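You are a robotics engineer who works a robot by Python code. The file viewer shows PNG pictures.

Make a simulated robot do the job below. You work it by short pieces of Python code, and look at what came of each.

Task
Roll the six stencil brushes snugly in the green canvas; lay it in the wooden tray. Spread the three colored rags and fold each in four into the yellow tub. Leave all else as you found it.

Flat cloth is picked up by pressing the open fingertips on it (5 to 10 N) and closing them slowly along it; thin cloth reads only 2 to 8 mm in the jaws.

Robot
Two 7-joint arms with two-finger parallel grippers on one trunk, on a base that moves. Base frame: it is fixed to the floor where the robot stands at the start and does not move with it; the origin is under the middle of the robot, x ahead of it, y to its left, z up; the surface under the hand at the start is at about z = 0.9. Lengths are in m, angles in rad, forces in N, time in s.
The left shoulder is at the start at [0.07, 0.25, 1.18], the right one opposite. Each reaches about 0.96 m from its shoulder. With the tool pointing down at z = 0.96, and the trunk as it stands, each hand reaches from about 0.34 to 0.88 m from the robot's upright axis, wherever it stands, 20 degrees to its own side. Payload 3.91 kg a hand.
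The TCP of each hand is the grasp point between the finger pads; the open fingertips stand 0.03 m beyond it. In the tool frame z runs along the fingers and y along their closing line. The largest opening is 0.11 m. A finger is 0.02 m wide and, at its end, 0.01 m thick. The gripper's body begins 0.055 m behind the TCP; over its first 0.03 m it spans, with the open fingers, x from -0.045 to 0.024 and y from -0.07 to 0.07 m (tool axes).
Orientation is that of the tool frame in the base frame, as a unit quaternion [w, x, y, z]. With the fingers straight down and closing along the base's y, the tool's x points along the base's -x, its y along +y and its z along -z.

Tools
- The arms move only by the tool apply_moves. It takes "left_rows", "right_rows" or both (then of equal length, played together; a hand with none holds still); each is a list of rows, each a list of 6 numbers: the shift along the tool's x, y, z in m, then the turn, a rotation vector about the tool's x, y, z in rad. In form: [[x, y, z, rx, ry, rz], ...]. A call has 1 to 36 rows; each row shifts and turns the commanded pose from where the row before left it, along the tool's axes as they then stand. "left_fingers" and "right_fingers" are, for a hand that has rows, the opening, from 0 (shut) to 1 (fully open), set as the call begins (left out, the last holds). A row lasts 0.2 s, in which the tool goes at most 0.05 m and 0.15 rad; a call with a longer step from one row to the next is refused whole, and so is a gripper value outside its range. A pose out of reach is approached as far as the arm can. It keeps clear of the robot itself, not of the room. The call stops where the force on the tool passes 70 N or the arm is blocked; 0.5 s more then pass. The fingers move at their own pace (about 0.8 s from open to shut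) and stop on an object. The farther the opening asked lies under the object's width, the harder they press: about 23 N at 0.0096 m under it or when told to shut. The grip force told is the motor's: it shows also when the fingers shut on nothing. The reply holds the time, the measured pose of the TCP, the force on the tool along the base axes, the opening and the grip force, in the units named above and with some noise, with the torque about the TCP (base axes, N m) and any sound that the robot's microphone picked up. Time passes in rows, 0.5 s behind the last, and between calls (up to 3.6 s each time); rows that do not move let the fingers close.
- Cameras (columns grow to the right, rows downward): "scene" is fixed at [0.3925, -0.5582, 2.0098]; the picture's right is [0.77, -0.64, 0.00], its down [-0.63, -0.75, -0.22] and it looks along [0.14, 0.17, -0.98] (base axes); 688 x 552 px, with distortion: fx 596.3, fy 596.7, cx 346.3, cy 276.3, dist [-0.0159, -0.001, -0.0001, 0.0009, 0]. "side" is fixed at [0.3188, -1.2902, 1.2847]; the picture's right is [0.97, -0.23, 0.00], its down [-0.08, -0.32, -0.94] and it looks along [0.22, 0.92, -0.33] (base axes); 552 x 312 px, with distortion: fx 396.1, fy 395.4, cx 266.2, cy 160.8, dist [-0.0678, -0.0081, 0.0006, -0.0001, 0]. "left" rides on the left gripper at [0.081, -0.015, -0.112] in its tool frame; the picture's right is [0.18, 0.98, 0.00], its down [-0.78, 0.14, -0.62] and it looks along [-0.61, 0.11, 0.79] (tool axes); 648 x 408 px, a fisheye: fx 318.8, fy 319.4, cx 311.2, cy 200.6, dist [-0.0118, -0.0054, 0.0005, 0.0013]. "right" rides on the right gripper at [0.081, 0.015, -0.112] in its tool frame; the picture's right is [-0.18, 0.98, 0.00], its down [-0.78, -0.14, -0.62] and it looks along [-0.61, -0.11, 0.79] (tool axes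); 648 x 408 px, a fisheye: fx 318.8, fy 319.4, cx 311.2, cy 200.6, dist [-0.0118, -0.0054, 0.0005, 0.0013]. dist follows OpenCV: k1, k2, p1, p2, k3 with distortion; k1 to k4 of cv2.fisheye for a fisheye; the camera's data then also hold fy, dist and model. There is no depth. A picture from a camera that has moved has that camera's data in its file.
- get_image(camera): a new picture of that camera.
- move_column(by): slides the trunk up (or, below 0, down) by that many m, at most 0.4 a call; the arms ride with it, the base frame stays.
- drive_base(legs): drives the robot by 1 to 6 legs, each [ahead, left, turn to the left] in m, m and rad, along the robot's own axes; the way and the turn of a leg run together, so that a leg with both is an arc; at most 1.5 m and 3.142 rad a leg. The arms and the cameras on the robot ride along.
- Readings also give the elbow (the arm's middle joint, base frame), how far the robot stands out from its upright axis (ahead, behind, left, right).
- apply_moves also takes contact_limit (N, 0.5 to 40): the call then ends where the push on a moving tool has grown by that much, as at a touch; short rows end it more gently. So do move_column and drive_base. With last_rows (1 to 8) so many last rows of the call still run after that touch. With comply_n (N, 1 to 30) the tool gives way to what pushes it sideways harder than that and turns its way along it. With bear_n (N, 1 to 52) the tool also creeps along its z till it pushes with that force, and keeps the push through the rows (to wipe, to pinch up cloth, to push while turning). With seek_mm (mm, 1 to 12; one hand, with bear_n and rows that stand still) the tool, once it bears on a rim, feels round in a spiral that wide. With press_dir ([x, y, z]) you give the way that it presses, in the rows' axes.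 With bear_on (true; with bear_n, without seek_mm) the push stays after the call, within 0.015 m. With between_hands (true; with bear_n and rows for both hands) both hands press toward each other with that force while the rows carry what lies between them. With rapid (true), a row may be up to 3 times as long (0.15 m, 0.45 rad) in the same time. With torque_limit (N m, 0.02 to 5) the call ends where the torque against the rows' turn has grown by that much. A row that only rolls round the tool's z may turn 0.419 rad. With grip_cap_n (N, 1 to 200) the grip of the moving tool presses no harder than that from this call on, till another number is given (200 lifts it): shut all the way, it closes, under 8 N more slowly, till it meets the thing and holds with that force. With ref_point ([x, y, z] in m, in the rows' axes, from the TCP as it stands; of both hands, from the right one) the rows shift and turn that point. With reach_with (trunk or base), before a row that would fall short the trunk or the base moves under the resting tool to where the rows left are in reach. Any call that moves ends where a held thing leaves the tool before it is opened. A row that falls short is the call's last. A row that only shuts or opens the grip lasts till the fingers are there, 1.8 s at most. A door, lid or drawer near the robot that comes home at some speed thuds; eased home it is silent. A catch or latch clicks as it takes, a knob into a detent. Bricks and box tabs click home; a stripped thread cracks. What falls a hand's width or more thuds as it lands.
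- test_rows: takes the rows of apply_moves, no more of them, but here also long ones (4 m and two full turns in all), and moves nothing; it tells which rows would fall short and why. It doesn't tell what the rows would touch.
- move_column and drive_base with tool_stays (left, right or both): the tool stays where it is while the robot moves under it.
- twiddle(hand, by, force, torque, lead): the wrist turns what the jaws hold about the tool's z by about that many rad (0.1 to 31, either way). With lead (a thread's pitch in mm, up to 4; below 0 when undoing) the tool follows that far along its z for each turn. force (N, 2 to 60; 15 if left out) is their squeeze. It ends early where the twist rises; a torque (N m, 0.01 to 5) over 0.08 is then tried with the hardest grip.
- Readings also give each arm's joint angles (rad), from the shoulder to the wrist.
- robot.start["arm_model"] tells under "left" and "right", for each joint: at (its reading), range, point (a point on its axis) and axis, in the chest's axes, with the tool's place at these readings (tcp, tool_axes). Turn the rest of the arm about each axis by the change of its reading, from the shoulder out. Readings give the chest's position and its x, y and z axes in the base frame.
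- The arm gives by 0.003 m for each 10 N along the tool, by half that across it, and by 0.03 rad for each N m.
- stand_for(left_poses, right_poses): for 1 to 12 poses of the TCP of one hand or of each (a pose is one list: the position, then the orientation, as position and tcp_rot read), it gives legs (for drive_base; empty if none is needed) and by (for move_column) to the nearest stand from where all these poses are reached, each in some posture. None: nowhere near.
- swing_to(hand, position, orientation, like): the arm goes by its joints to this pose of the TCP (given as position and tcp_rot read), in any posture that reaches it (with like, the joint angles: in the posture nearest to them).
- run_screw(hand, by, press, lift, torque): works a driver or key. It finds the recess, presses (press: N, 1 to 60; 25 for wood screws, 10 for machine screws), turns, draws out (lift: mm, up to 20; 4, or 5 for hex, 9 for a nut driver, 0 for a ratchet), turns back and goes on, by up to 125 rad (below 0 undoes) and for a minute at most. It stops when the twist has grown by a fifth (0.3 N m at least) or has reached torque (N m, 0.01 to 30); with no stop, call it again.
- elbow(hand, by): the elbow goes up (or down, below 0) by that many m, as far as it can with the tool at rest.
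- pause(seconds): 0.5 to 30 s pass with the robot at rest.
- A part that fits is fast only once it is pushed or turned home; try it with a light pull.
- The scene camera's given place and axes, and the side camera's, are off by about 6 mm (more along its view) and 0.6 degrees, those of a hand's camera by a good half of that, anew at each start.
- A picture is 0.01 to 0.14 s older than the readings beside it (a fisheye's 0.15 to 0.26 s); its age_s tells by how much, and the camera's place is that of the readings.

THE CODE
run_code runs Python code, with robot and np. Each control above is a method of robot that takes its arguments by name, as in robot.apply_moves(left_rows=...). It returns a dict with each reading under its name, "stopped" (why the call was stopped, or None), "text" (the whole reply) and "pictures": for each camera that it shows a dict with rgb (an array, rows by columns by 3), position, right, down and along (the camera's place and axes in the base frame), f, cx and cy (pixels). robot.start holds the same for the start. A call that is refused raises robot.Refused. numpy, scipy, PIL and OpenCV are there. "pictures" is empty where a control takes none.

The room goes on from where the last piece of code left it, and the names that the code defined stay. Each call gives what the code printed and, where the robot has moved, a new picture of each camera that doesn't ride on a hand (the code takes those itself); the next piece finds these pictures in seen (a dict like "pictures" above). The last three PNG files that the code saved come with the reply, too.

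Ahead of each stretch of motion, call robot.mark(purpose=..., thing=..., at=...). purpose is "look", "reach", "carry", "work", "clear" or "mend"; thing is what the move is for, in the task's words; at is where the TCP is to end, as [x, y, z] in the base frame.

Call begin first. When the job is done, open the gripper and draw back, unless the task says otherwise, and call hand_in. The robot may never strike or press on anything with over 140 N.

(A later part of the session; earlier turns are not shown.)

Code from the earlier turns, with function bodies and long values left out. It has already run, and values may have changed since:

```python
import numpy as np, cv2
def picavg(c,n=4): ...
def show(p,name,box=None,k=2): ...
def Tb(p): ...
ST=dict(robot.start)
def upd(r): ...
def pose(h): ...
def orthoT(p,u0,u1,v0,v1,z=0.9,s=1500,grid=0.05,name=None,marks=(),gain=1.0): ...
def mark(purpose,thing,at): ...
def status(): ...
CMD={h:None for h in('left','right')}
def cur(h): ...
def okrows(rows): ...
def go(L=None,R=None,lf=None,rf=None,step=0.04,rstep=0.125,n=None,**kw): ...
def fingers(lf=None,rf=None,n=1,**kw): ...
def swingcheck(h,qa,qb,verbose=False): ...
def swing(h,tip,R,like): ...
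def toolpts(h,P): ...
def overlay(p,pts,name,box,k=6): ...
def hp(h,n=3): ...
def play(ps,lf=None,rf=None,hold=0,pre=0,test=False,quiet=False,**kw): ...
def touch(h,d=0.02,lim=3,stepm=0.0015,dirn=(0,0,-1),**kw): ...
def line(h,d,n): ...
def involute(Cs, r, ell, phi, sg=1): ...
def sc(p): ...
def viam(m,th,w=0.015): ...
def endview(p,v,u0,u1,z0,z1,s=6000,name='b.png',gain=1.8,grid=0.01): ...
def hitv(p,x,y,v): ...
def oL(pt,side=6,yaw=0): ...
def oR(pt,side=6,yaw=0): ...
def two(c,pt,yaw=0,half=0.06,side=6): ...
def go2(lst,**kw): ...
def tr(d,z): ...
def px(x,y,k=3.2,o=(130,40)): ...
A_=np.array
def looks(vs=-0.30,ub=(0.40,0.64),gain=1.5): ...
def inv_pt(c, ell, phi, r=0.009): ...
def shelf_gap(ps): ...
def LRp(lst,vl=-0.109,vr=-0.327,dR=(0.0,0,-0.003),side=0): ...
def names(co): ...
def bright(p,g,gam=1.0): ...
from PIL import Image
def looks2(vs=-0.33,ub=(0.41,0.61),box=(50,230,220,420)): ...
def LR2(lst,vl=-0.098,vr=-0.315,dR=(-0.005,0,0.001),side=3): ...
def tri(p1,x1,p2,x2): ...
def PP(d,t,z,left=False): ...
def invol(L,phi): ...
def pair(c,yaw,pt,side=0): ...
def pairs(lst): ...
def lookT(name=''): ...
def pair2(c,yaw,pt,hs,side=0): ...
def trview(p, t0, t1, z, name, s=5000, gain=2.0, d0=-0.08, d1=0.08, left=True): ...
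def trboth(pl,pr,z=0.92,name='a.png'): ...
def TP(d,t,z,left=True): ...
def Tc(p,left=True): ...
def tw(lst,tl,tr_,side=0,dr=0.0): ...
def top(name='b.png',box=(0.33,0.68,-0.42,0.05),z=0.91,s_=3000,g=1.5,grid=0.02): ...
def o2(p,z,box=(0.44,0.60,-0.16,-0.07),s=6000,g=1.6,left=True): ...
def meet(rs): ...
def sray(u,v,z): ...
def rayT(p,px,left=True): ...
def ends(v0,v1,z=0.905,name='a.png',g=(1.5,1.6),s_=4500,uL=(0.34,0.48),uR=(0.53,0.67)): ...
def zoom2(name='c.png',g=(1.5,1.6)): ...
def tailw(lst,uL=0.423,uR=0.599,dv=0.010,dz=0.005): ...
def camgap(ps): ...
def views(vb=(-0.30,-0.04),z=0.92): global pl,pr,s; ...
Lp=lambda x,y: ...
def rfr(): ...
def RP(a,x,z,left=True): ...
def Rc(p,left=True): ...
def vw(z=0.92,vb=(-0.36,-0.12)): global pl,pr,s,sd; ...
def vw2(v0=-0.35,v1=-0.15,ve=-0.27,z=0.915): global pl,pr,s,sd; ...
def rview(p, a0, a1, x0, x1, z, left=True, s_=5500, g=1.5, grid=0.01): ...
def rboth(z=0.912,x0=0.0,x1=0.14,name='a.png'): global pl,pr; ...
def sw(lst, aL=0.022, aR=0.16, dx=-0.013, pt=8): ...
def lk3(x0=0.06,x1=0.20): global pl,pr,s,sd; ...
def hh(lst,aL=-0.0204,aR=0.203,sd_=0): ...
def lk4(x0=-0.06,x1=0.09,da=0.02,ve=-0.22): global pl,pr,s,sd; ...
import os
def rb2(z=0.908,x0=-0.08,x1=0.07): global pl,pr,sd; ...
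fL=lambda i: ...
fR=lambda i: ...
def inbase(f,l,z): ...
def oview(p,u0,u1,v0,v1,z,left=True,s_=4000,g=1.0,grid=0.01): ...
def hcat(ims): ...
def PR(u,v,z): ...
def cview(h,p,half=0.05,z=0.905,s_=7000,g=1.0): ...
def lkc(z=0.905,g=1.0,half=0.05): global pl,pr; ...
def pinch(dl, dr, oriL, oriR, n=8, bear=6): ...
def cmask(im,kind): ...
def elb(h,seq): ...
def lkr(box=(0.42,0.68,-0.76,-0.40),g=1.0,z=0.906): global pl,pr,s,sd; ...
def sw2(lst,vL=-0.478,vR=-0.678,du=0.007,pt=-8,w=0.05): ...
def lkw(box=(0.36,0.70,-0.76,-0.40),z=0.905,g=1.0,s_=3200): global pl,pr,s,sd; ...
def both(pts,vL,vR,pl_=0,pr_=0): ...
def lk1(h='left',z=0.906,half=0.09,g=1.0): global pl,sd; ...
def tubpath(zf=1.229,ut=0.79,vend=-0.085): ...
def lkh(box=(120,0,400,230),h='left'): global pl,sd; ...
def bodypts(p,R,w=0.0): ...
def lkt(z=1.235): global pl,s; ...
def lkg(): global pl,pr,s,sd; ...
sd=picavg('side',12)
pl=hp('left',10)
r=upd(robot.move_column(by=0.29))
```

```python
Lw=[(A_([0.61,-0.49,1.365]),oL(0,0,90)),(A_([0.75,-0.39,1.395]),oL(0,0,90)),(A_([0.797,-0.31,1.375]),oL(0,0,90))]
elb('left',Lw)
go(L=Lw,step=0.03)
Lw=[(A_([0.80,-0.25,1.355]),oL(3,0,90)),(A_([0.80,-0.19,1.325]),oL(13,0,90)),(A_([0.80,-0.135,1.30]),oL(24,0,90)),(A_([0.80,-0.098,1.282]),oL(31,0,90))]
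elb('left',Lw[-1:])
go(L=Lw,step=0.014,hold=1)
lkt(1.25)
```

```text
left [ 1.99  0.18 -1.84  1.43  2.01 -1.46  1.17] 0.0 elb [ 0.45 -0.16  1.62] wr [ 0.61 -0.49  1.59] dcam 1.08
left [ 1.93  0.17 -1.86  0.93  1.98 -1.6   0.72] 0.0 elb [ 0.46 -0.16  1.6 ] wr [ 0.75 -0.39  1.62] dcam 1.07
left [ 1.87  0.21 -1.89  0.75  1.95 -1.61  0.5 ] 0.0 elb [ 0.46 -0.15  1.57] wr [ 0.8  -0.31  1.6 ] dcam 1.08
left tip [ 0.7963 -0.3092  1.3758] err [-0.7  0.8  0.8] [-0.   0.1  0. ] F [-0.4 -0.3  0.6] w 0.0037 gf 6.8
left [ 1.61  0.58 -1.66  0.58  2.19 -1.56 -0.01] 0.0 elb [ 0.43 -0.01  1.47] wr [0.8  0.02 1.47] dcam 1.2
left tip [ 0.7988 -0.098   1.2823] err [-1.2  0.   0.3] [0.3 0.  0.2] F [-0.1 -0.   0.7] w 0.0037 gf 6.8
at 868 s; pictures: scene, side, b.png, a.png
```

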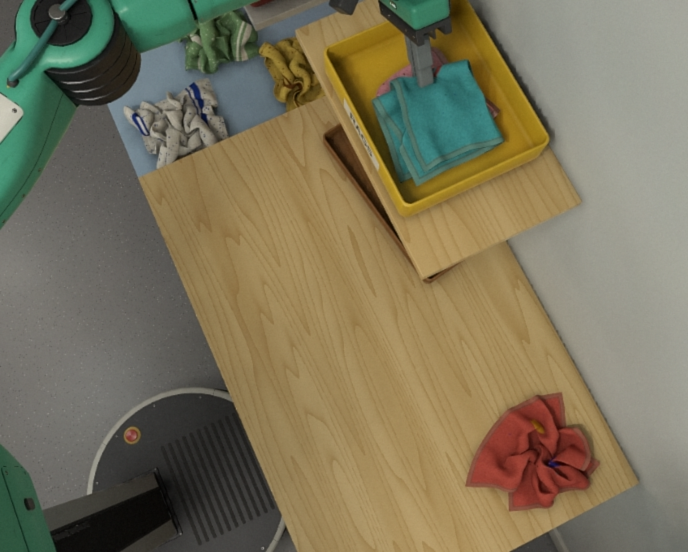

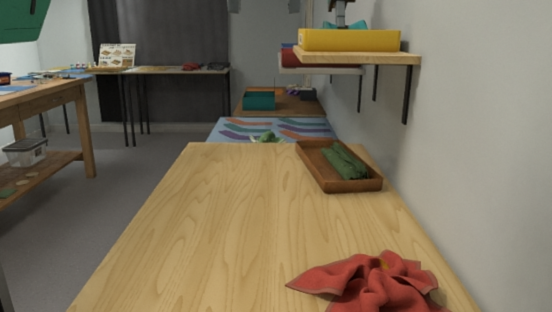

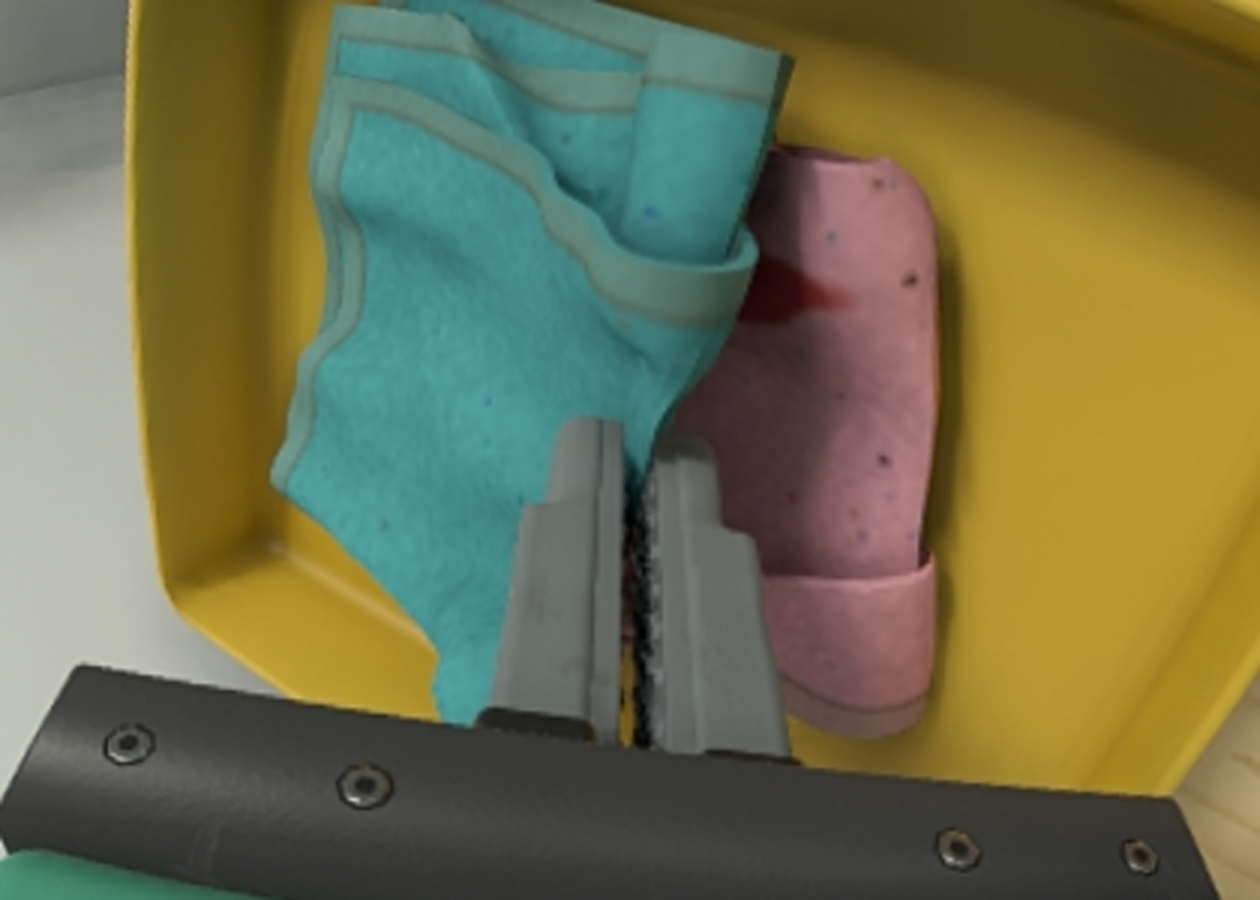

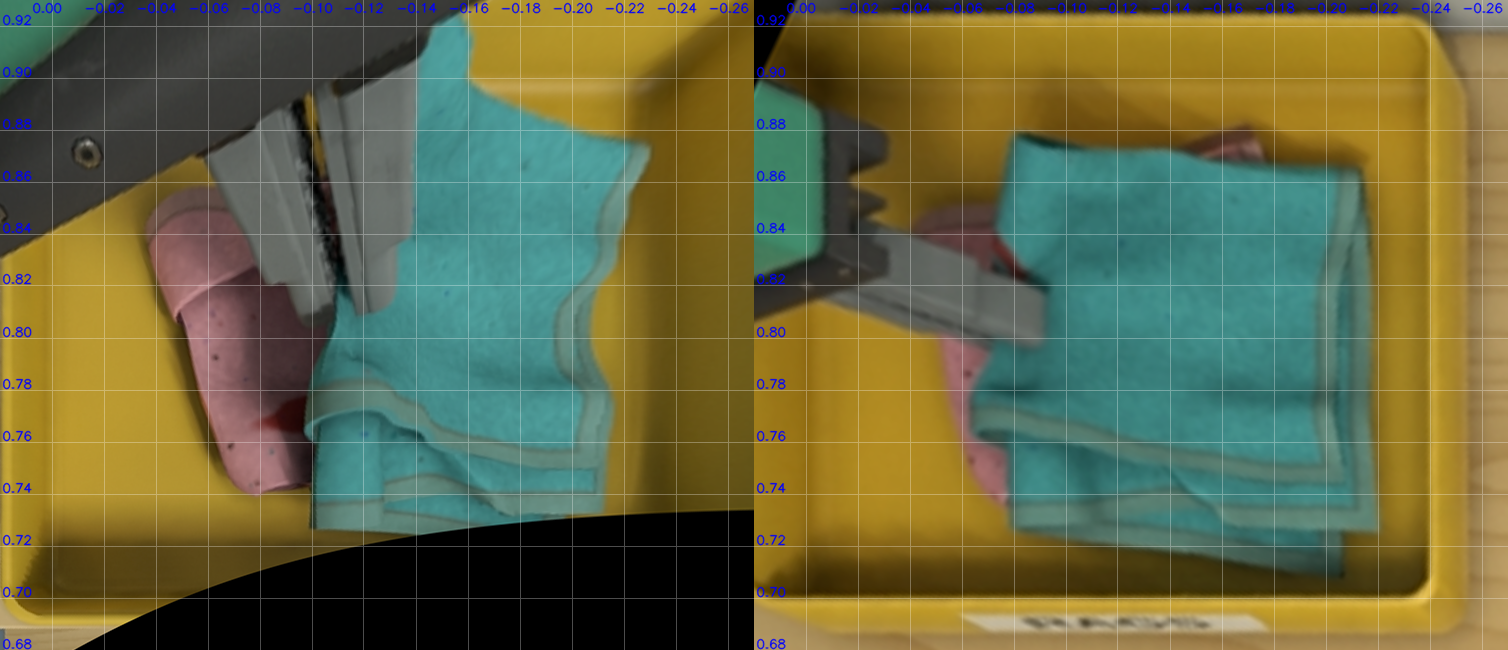

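```python
go(L=[(A_([0.80,-0.088,1.256]),oL(32,0,90))],n=4)
print(bodypts(*cur('left')).round(3))
mark('clear','teal rag',[0.785,-0.045,1.37])
p,R=cur('left')
go(L=[(p-R[:,2]*0.03+A_([0,0.004,0]),R),(A_([0.785,-0.045,1.335]),oL(22,0,90))],lf=0.03,pre=2,step=0.02,grip_cap_n=200)
lkt(1.25)
```

```text
left tip [ 0.8005 -0.0878  1.2561] err [0.5 0.2 0.1] [ 0.   0.1 -0.3] F [-0.1 -0.7  0.9] w 0.0037 gf 7.0
[[ 0.846 -0.102  1.365]
 [ 0.846  0.016  1.291]
 [ 0.777 -0.102  1.365]
 [ 0.777  0.017  1.291]]
left tip [ 0.7849 -0.045   1.3353] err [-0.1  0.   0.3] [-0.2 -0.1  0.1] F [-0.3 -0.5  0.5] w 0.0298 gf 0.1
at 871 s; pictures: scene, side, b.png, a.png
```

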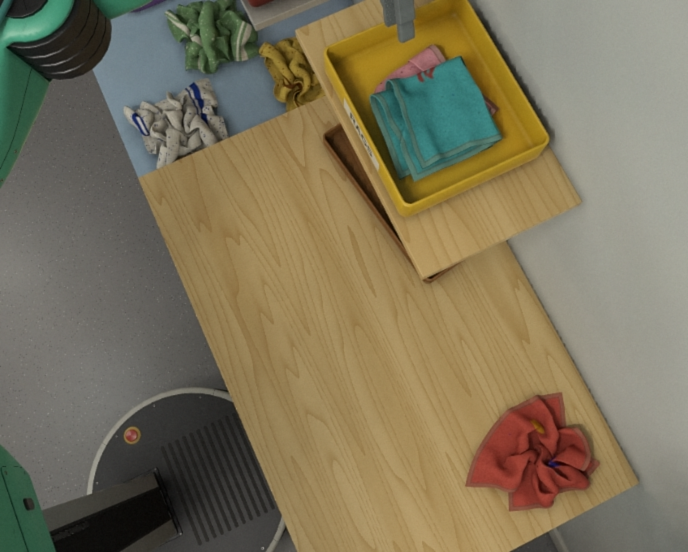

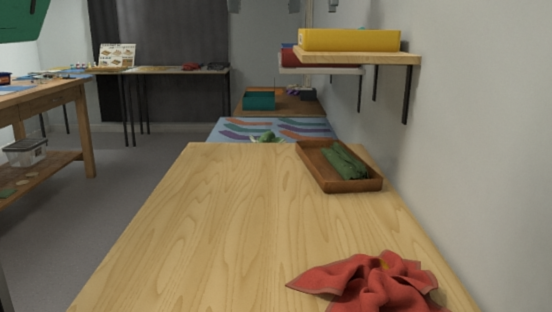

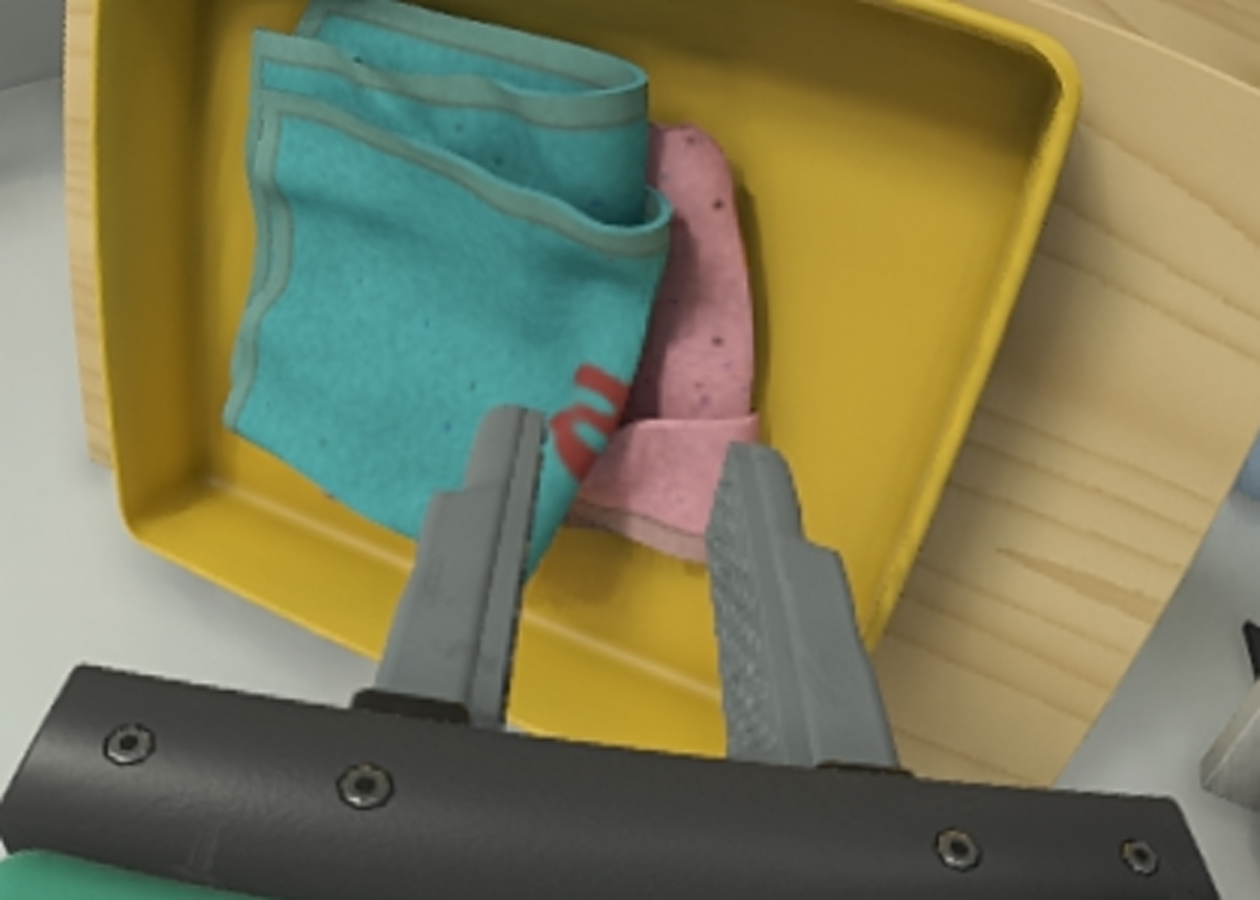

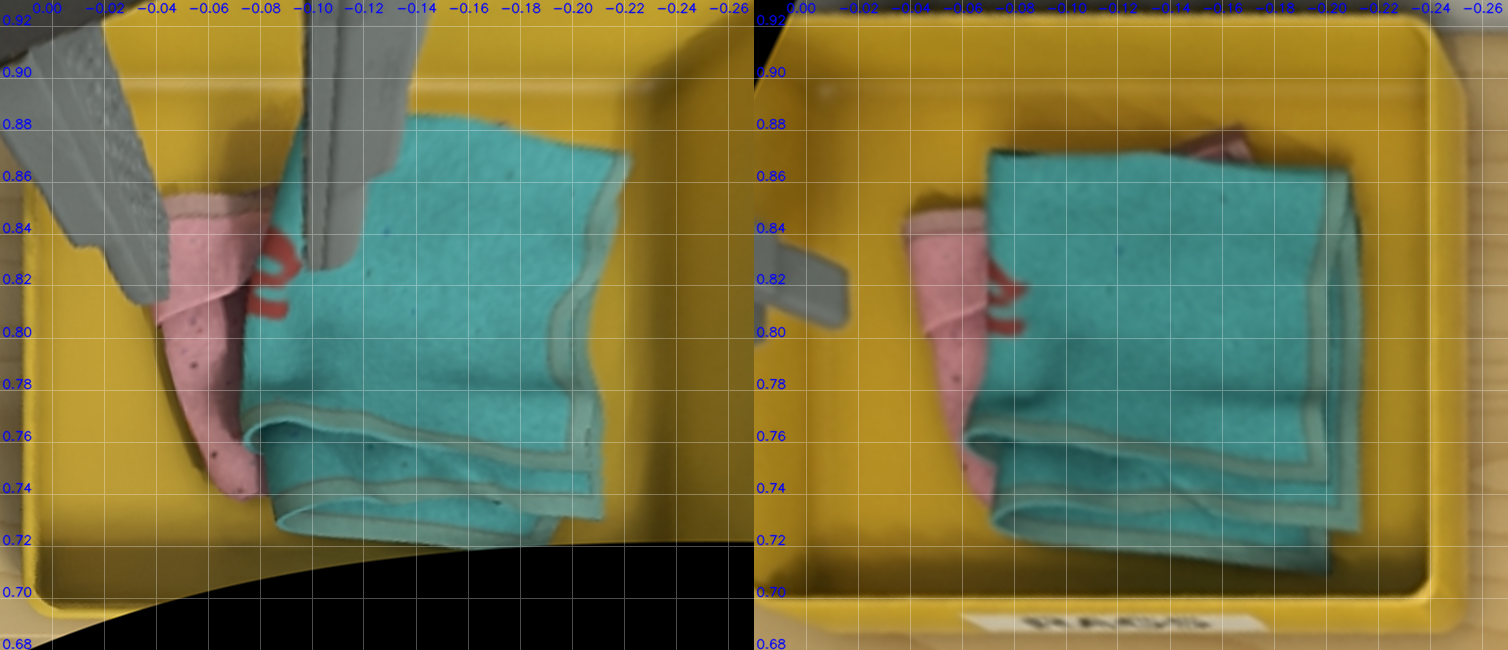

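```python
s=picavg('scene',16); pr=hp('right',8); sd=picavg('side',12)
orthoT(sc(s),0.62,0.90,-0.78,-0.54,0.905,3600,0.02,'tmp.png',gain=1.5); a=np.array(Image.open('tmp.png'))[...,:3]; os.remove('tmp.png')
Image.fromarray(hcat([a,oview(pr,0.62,0.90,-0.78,-0.54,0.905,False,3600,1.2,0.02)])).save('b.png')
show(bright(sd,1.3,0.9),'c.png',(270,230,460,312),7)
```

```text
at 871 s; pictures: b.png, c.png
```

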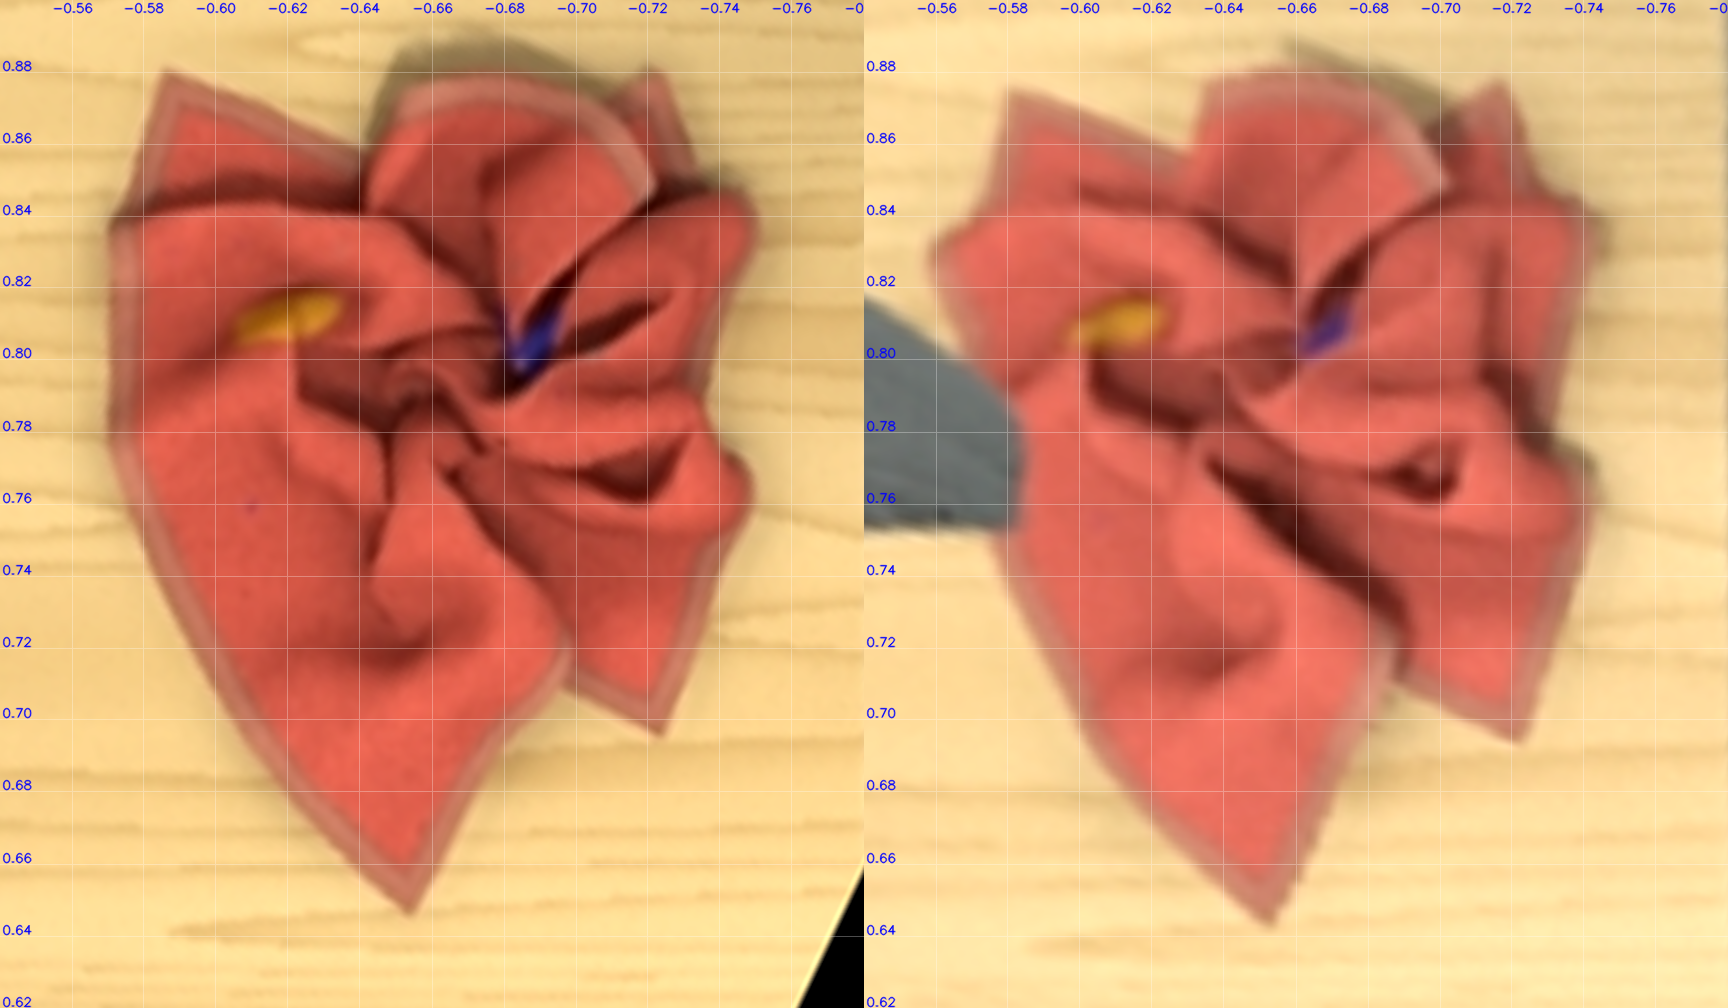

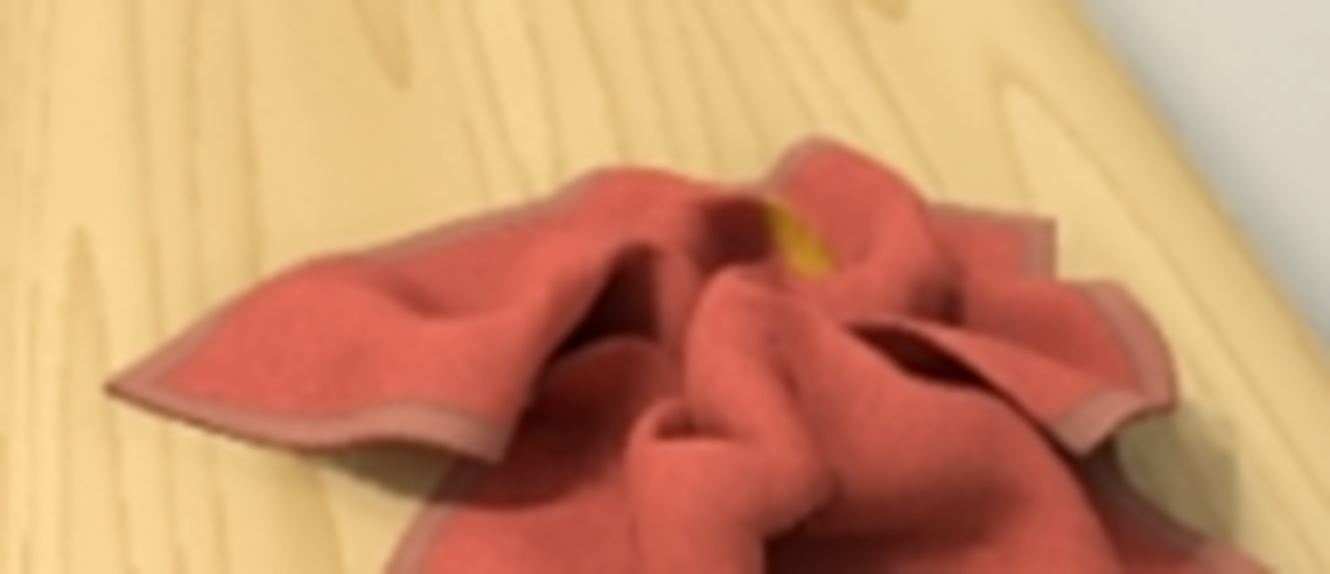

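```python
mark('reach','red rag corner',[0.674,-0.642,0.935])
Lw=[(A_([0.72,-0.20,1.355]),oL(5,0,70)),(A_([0.66,-0.45,1.33]),oL(0,0,50)),(A_([0.668,-0.62,1.285]),oL(0,0,43))]
Rw=[(PR(0.67,-0.81,1.295),oR(0,0,-10)),(PR(0.71,-0.835,1.295),oR(0,0,-19))]
elb('left',Lw);elb('right',Rw)
go(L=Lw,R=Rw,lf=0.046,step=0.043,rstep=0.13)
r=upd(robot.move_column(by=-0.29)); print(r['stopped']); CMD['left']=CMD['right']=None
go(L=[(A_([0.672,-0.638,0.955]),oL(0,0,43)),(A_([0.674,-0.641,0.928]),oL(0,0,43))],step=0.025)
status()
lk1(half=0.07,z=0.905,g=1.1)
```

```text
left [ 1.88  0.62 -1.82  1.23  1.91 -1.57  0.24] 0.0 elb [0.41 0.01 1.56] wr [ 0.73 -0.18  1.57] dcam 1.23
left [ 1.86  0.23 -1.79  1.33  1.88 -1.5   0.37] 0.0 elb [ 0.46 -0.14  1.57] wr [ 0.66 -0.45  1.55] dcam 1.09
left [ 1.75 -0.21 -1.79  0.87  1.86 -1.5   0.23] 0.0 elb [ 0.47 -0.31  1.53] wr [ 0.67 -0.62  1.51] dcam 0.91
right [ 1.73  0.88 -1.68  1.49  1.67 -1.59 -0.79] 0.0 elb [ 0.35 -1.    1.5 ] wr [ 0.67 -0.81  1.51] dcam 0.39
right [ 1.72  0.82 -1.69  1.3   1.67 -1.59 -0.76] 0.0 elb [ 0.37 -0.99  1.5 ] wr [ 0.71 -0.84  1.51] dcam 0.39
left tip [ 0.6695 -0.6209  1.2853] err [ 1.5 -0.9  0.3] [-0.1 -0.2  0.4] F [-0.2 -0.5  0.7] w 0.0458 gf 0.0
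right tip [ 0.7067 -0.8371  1.2915] err [-0.3 -2.1 -0.5] [ 0.2  0.2 -0.1] F [-0.6  0.6  0.7] w 0.0454 gf 0.1
None
left tip [ 0.6744 -0.64    0.9273] err [ 0.4  1.  -0.7] [ 0.   0.1 -0.1] F [-0.3 -0.6  0.6] w 0.0458 gf 0.1
left tip [ 0.6744 -0.64    0.9273] z [-0.  0. -1.] y [ 0.73  0.68 -0.  ] F [-0.3 -0.6  0.6] w 0.0458 gf 0.1 elb [ 0.46 -0.33  1.2 ] q [ 1.65 -0.26 -1.83  0.79  1.82 -1.43  0.2 ]
right tip [ 0.7059 -0.8378  1.0019] z [-0.  0. -1.] y [-0.94  0.33  0.  ] F [-0.5  0.4  0.2] w 0.0454 gf 0.1 elb [ 0.36 -0.99  1.22] q [ 1.72  0.82 -1.68  1.32  1.67 -1.59 -0.75]
base [ 0.009 -0.463] 0.2 chest z 1.1749 t 880.9 stopped None
at 881 s; pictures: scene, side, a.png, b.png, c.png
```

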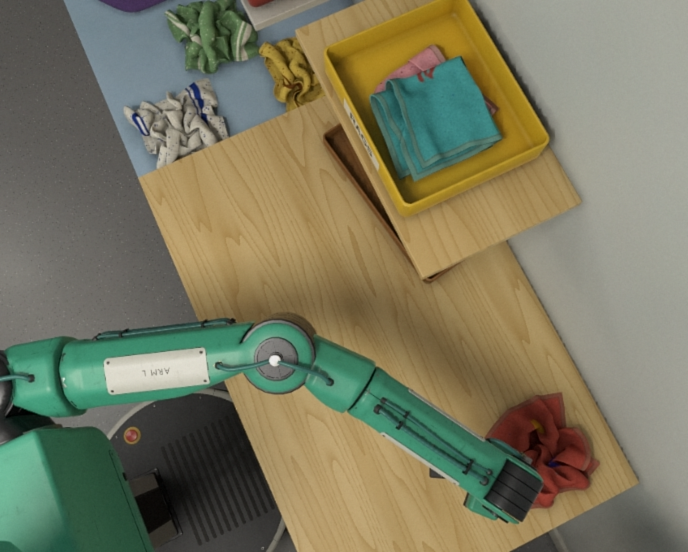

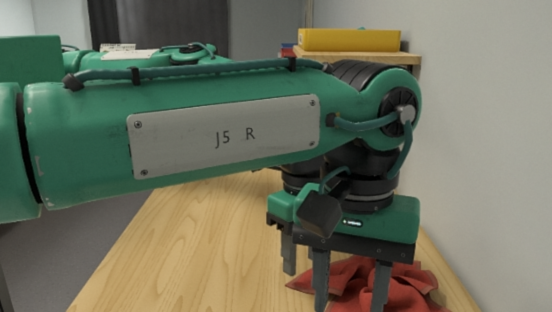

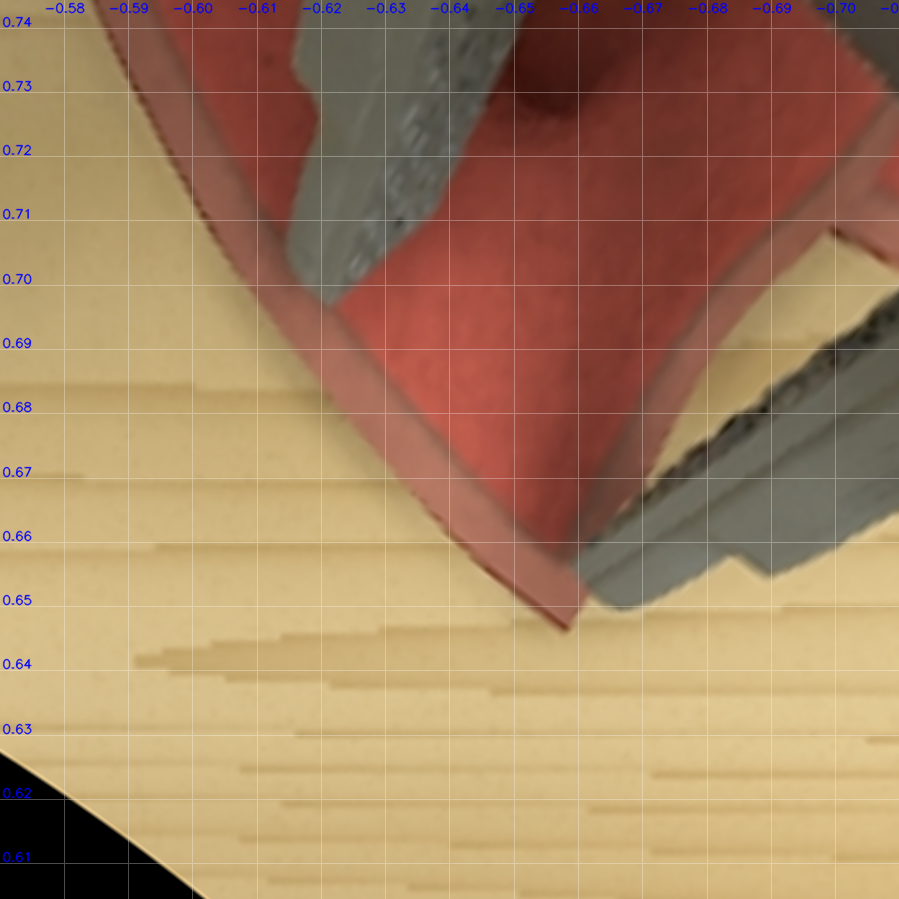

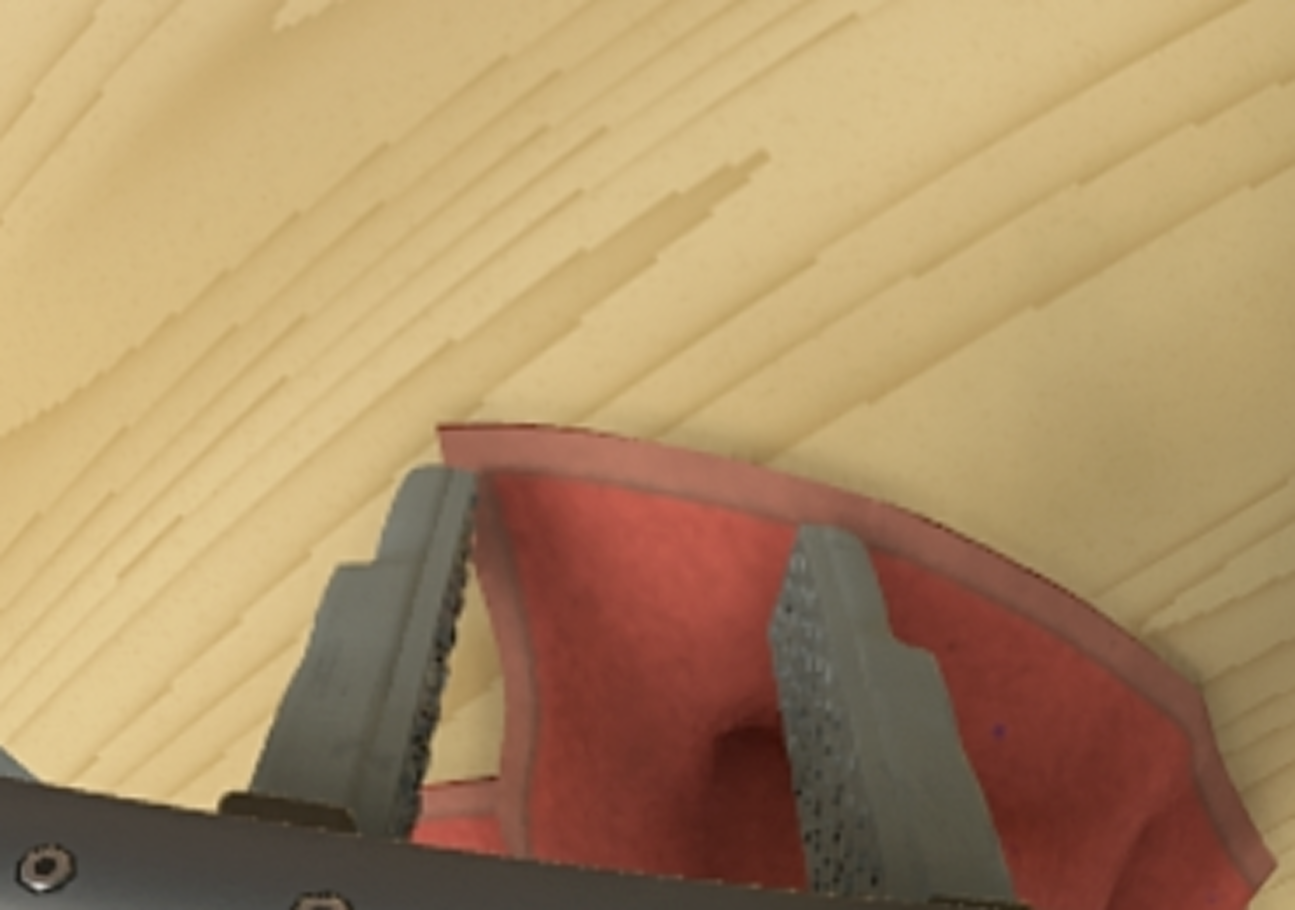

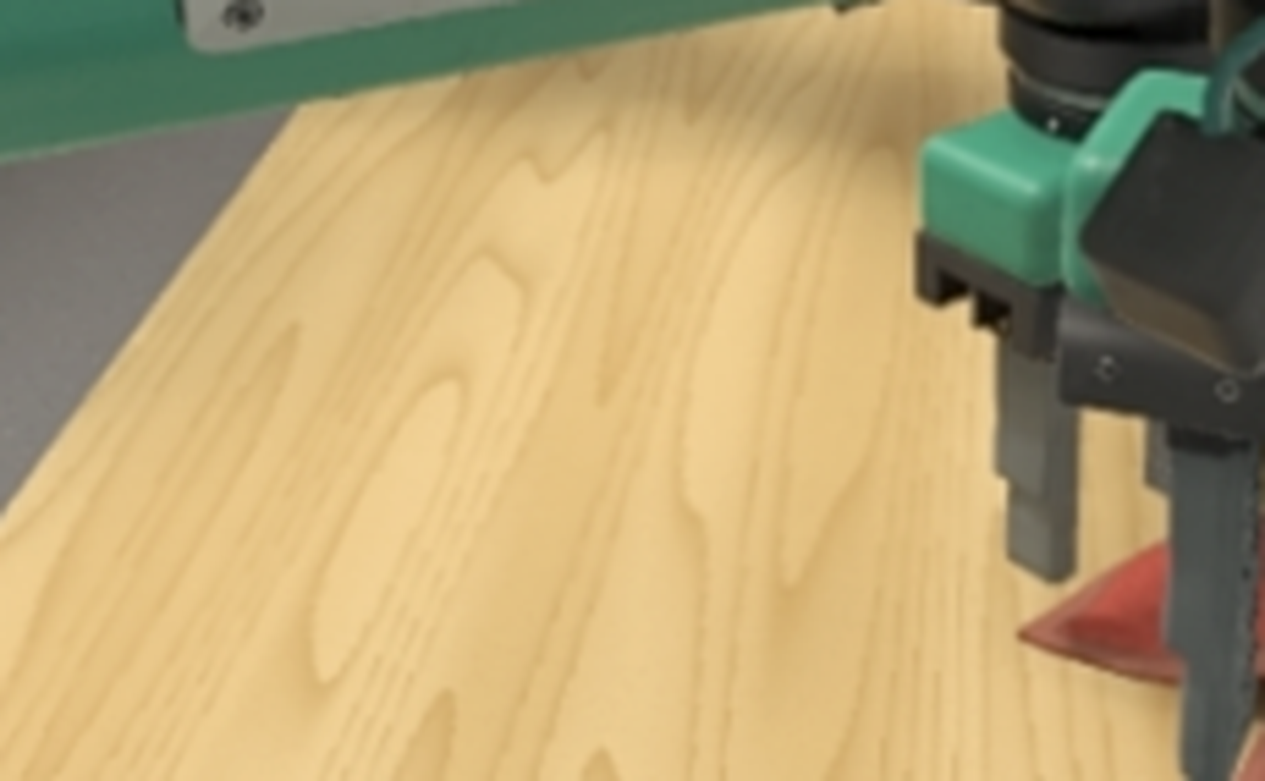

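```python
go(L=[(A_([0.6775,-0.6425,0.9058]),oL(-0.2,0,46))],step=0.008)
t0=Tb(ST['left_ft_torque']); f0=Tb(ST['left_wrist_force'])
r=play({'left':[cur('left')]*3},bear_n=6)
def bal(h,t0,f0):
    p,R=pose(h); dt=Tb(ST[h+'_ft_torque'])-t0; df=Tb(ST[h+'_wrist_force'])-f0
    dt=dt-np.cross(R[:,2]*0.03,df)          # torque about the fingertips' centre
    e=R[:,1]*(1 if h=='left' else -1)       # closing direction, toward the side that pitch>0 leans to
    ax=np.cross(e,[0,0,1.]); m=float(dt@ax)
    print(h,'moment',round(m,3),'N',df[2].round(1),'offset',round(m/max(df[2],1),4)); return m
m=bal('left',t0,f0)
lk1(half=0.06,z=0.904,g=1.1)
```

```text
left tip [ 0.6773 -0.6429  0.9057] err [-0.2 -0.4 -0.1] [-0.   0.2 -0.1] F [-0.2 -0.5  0.5] w 0.0458 gf 0.0
left tip [ 0.6775 -0.6425  0.9039] err [ 0.2  0.4 -1.8] [-0.  -0.1 -0. ] F [0.3 0.2 7.1] w 0.0458 gf 0.1
left moment -0.115 N 6.6 offset -0.0174
at 883 s; pictures: scene, side, a.png, b.png, c.png
```

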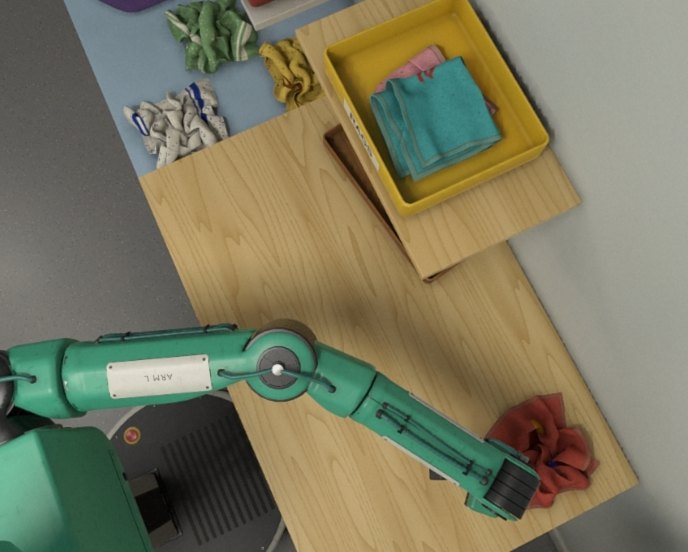

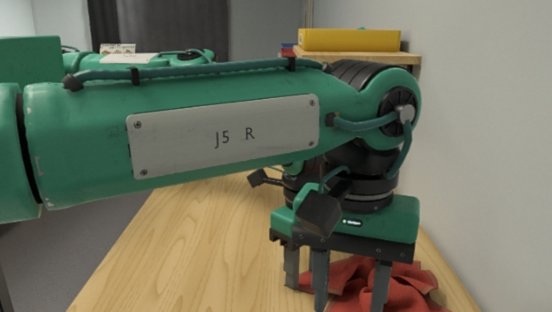

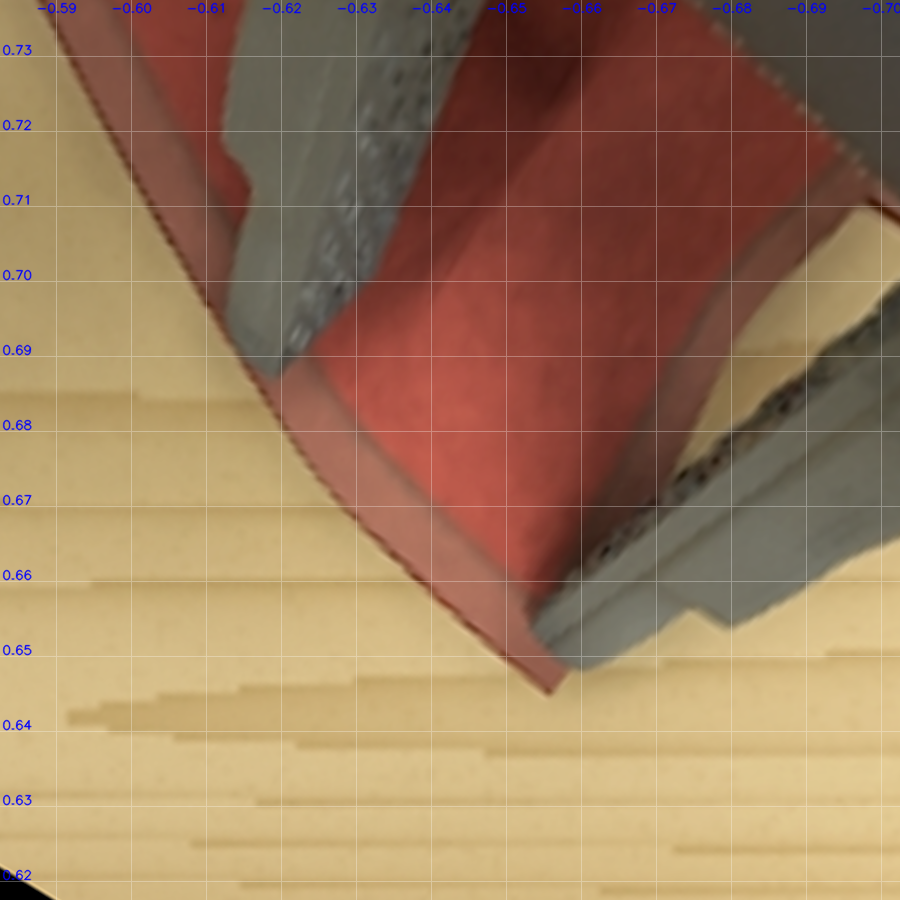

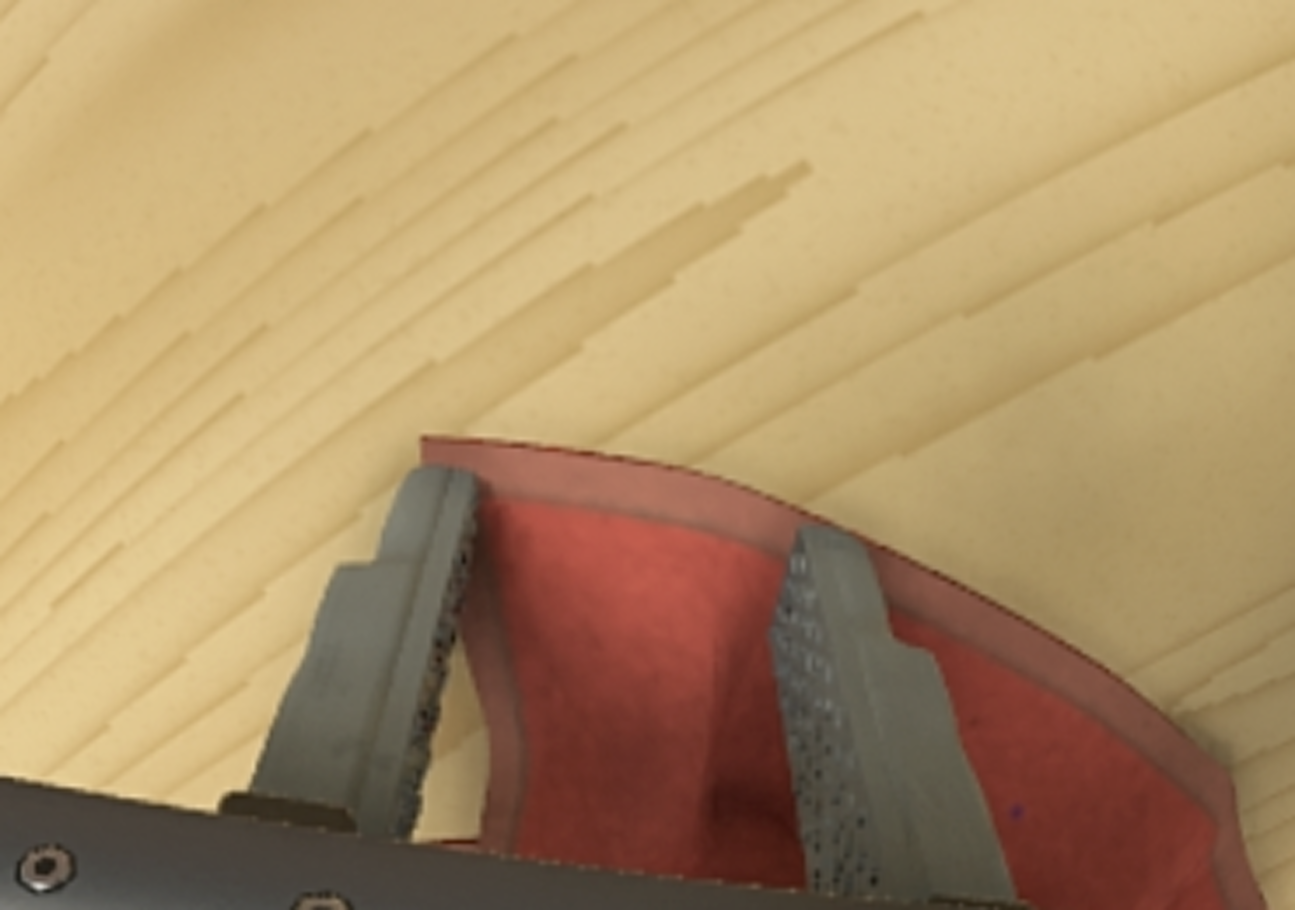

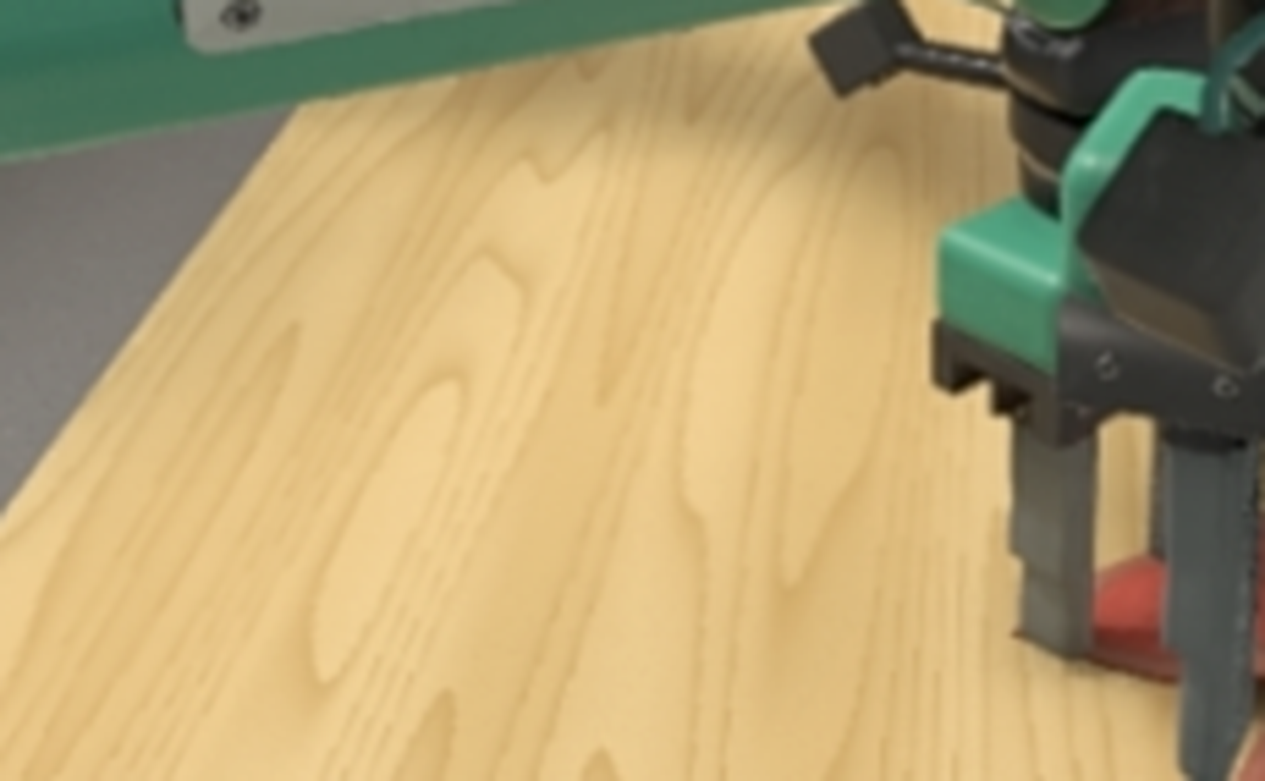

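```python
r=play({'left':[(cur('left')[0],oL(0.3,0,46))]*18},lf=0,bear_n=6,grip_cap_n=7.8)
lk1(half=0.06,z=0.904,g=1.1)
```

```text
left tip [ 0.678  -0.6421  0.9041] err [0.5 0.4 0.2] [-0.3 -0.2 -0.1] F [ 0.9 -0.4  5. ] w 0.0029 gf 7.9
at 887 s; pictures: scene, side, a.png, b.png, c.png
```

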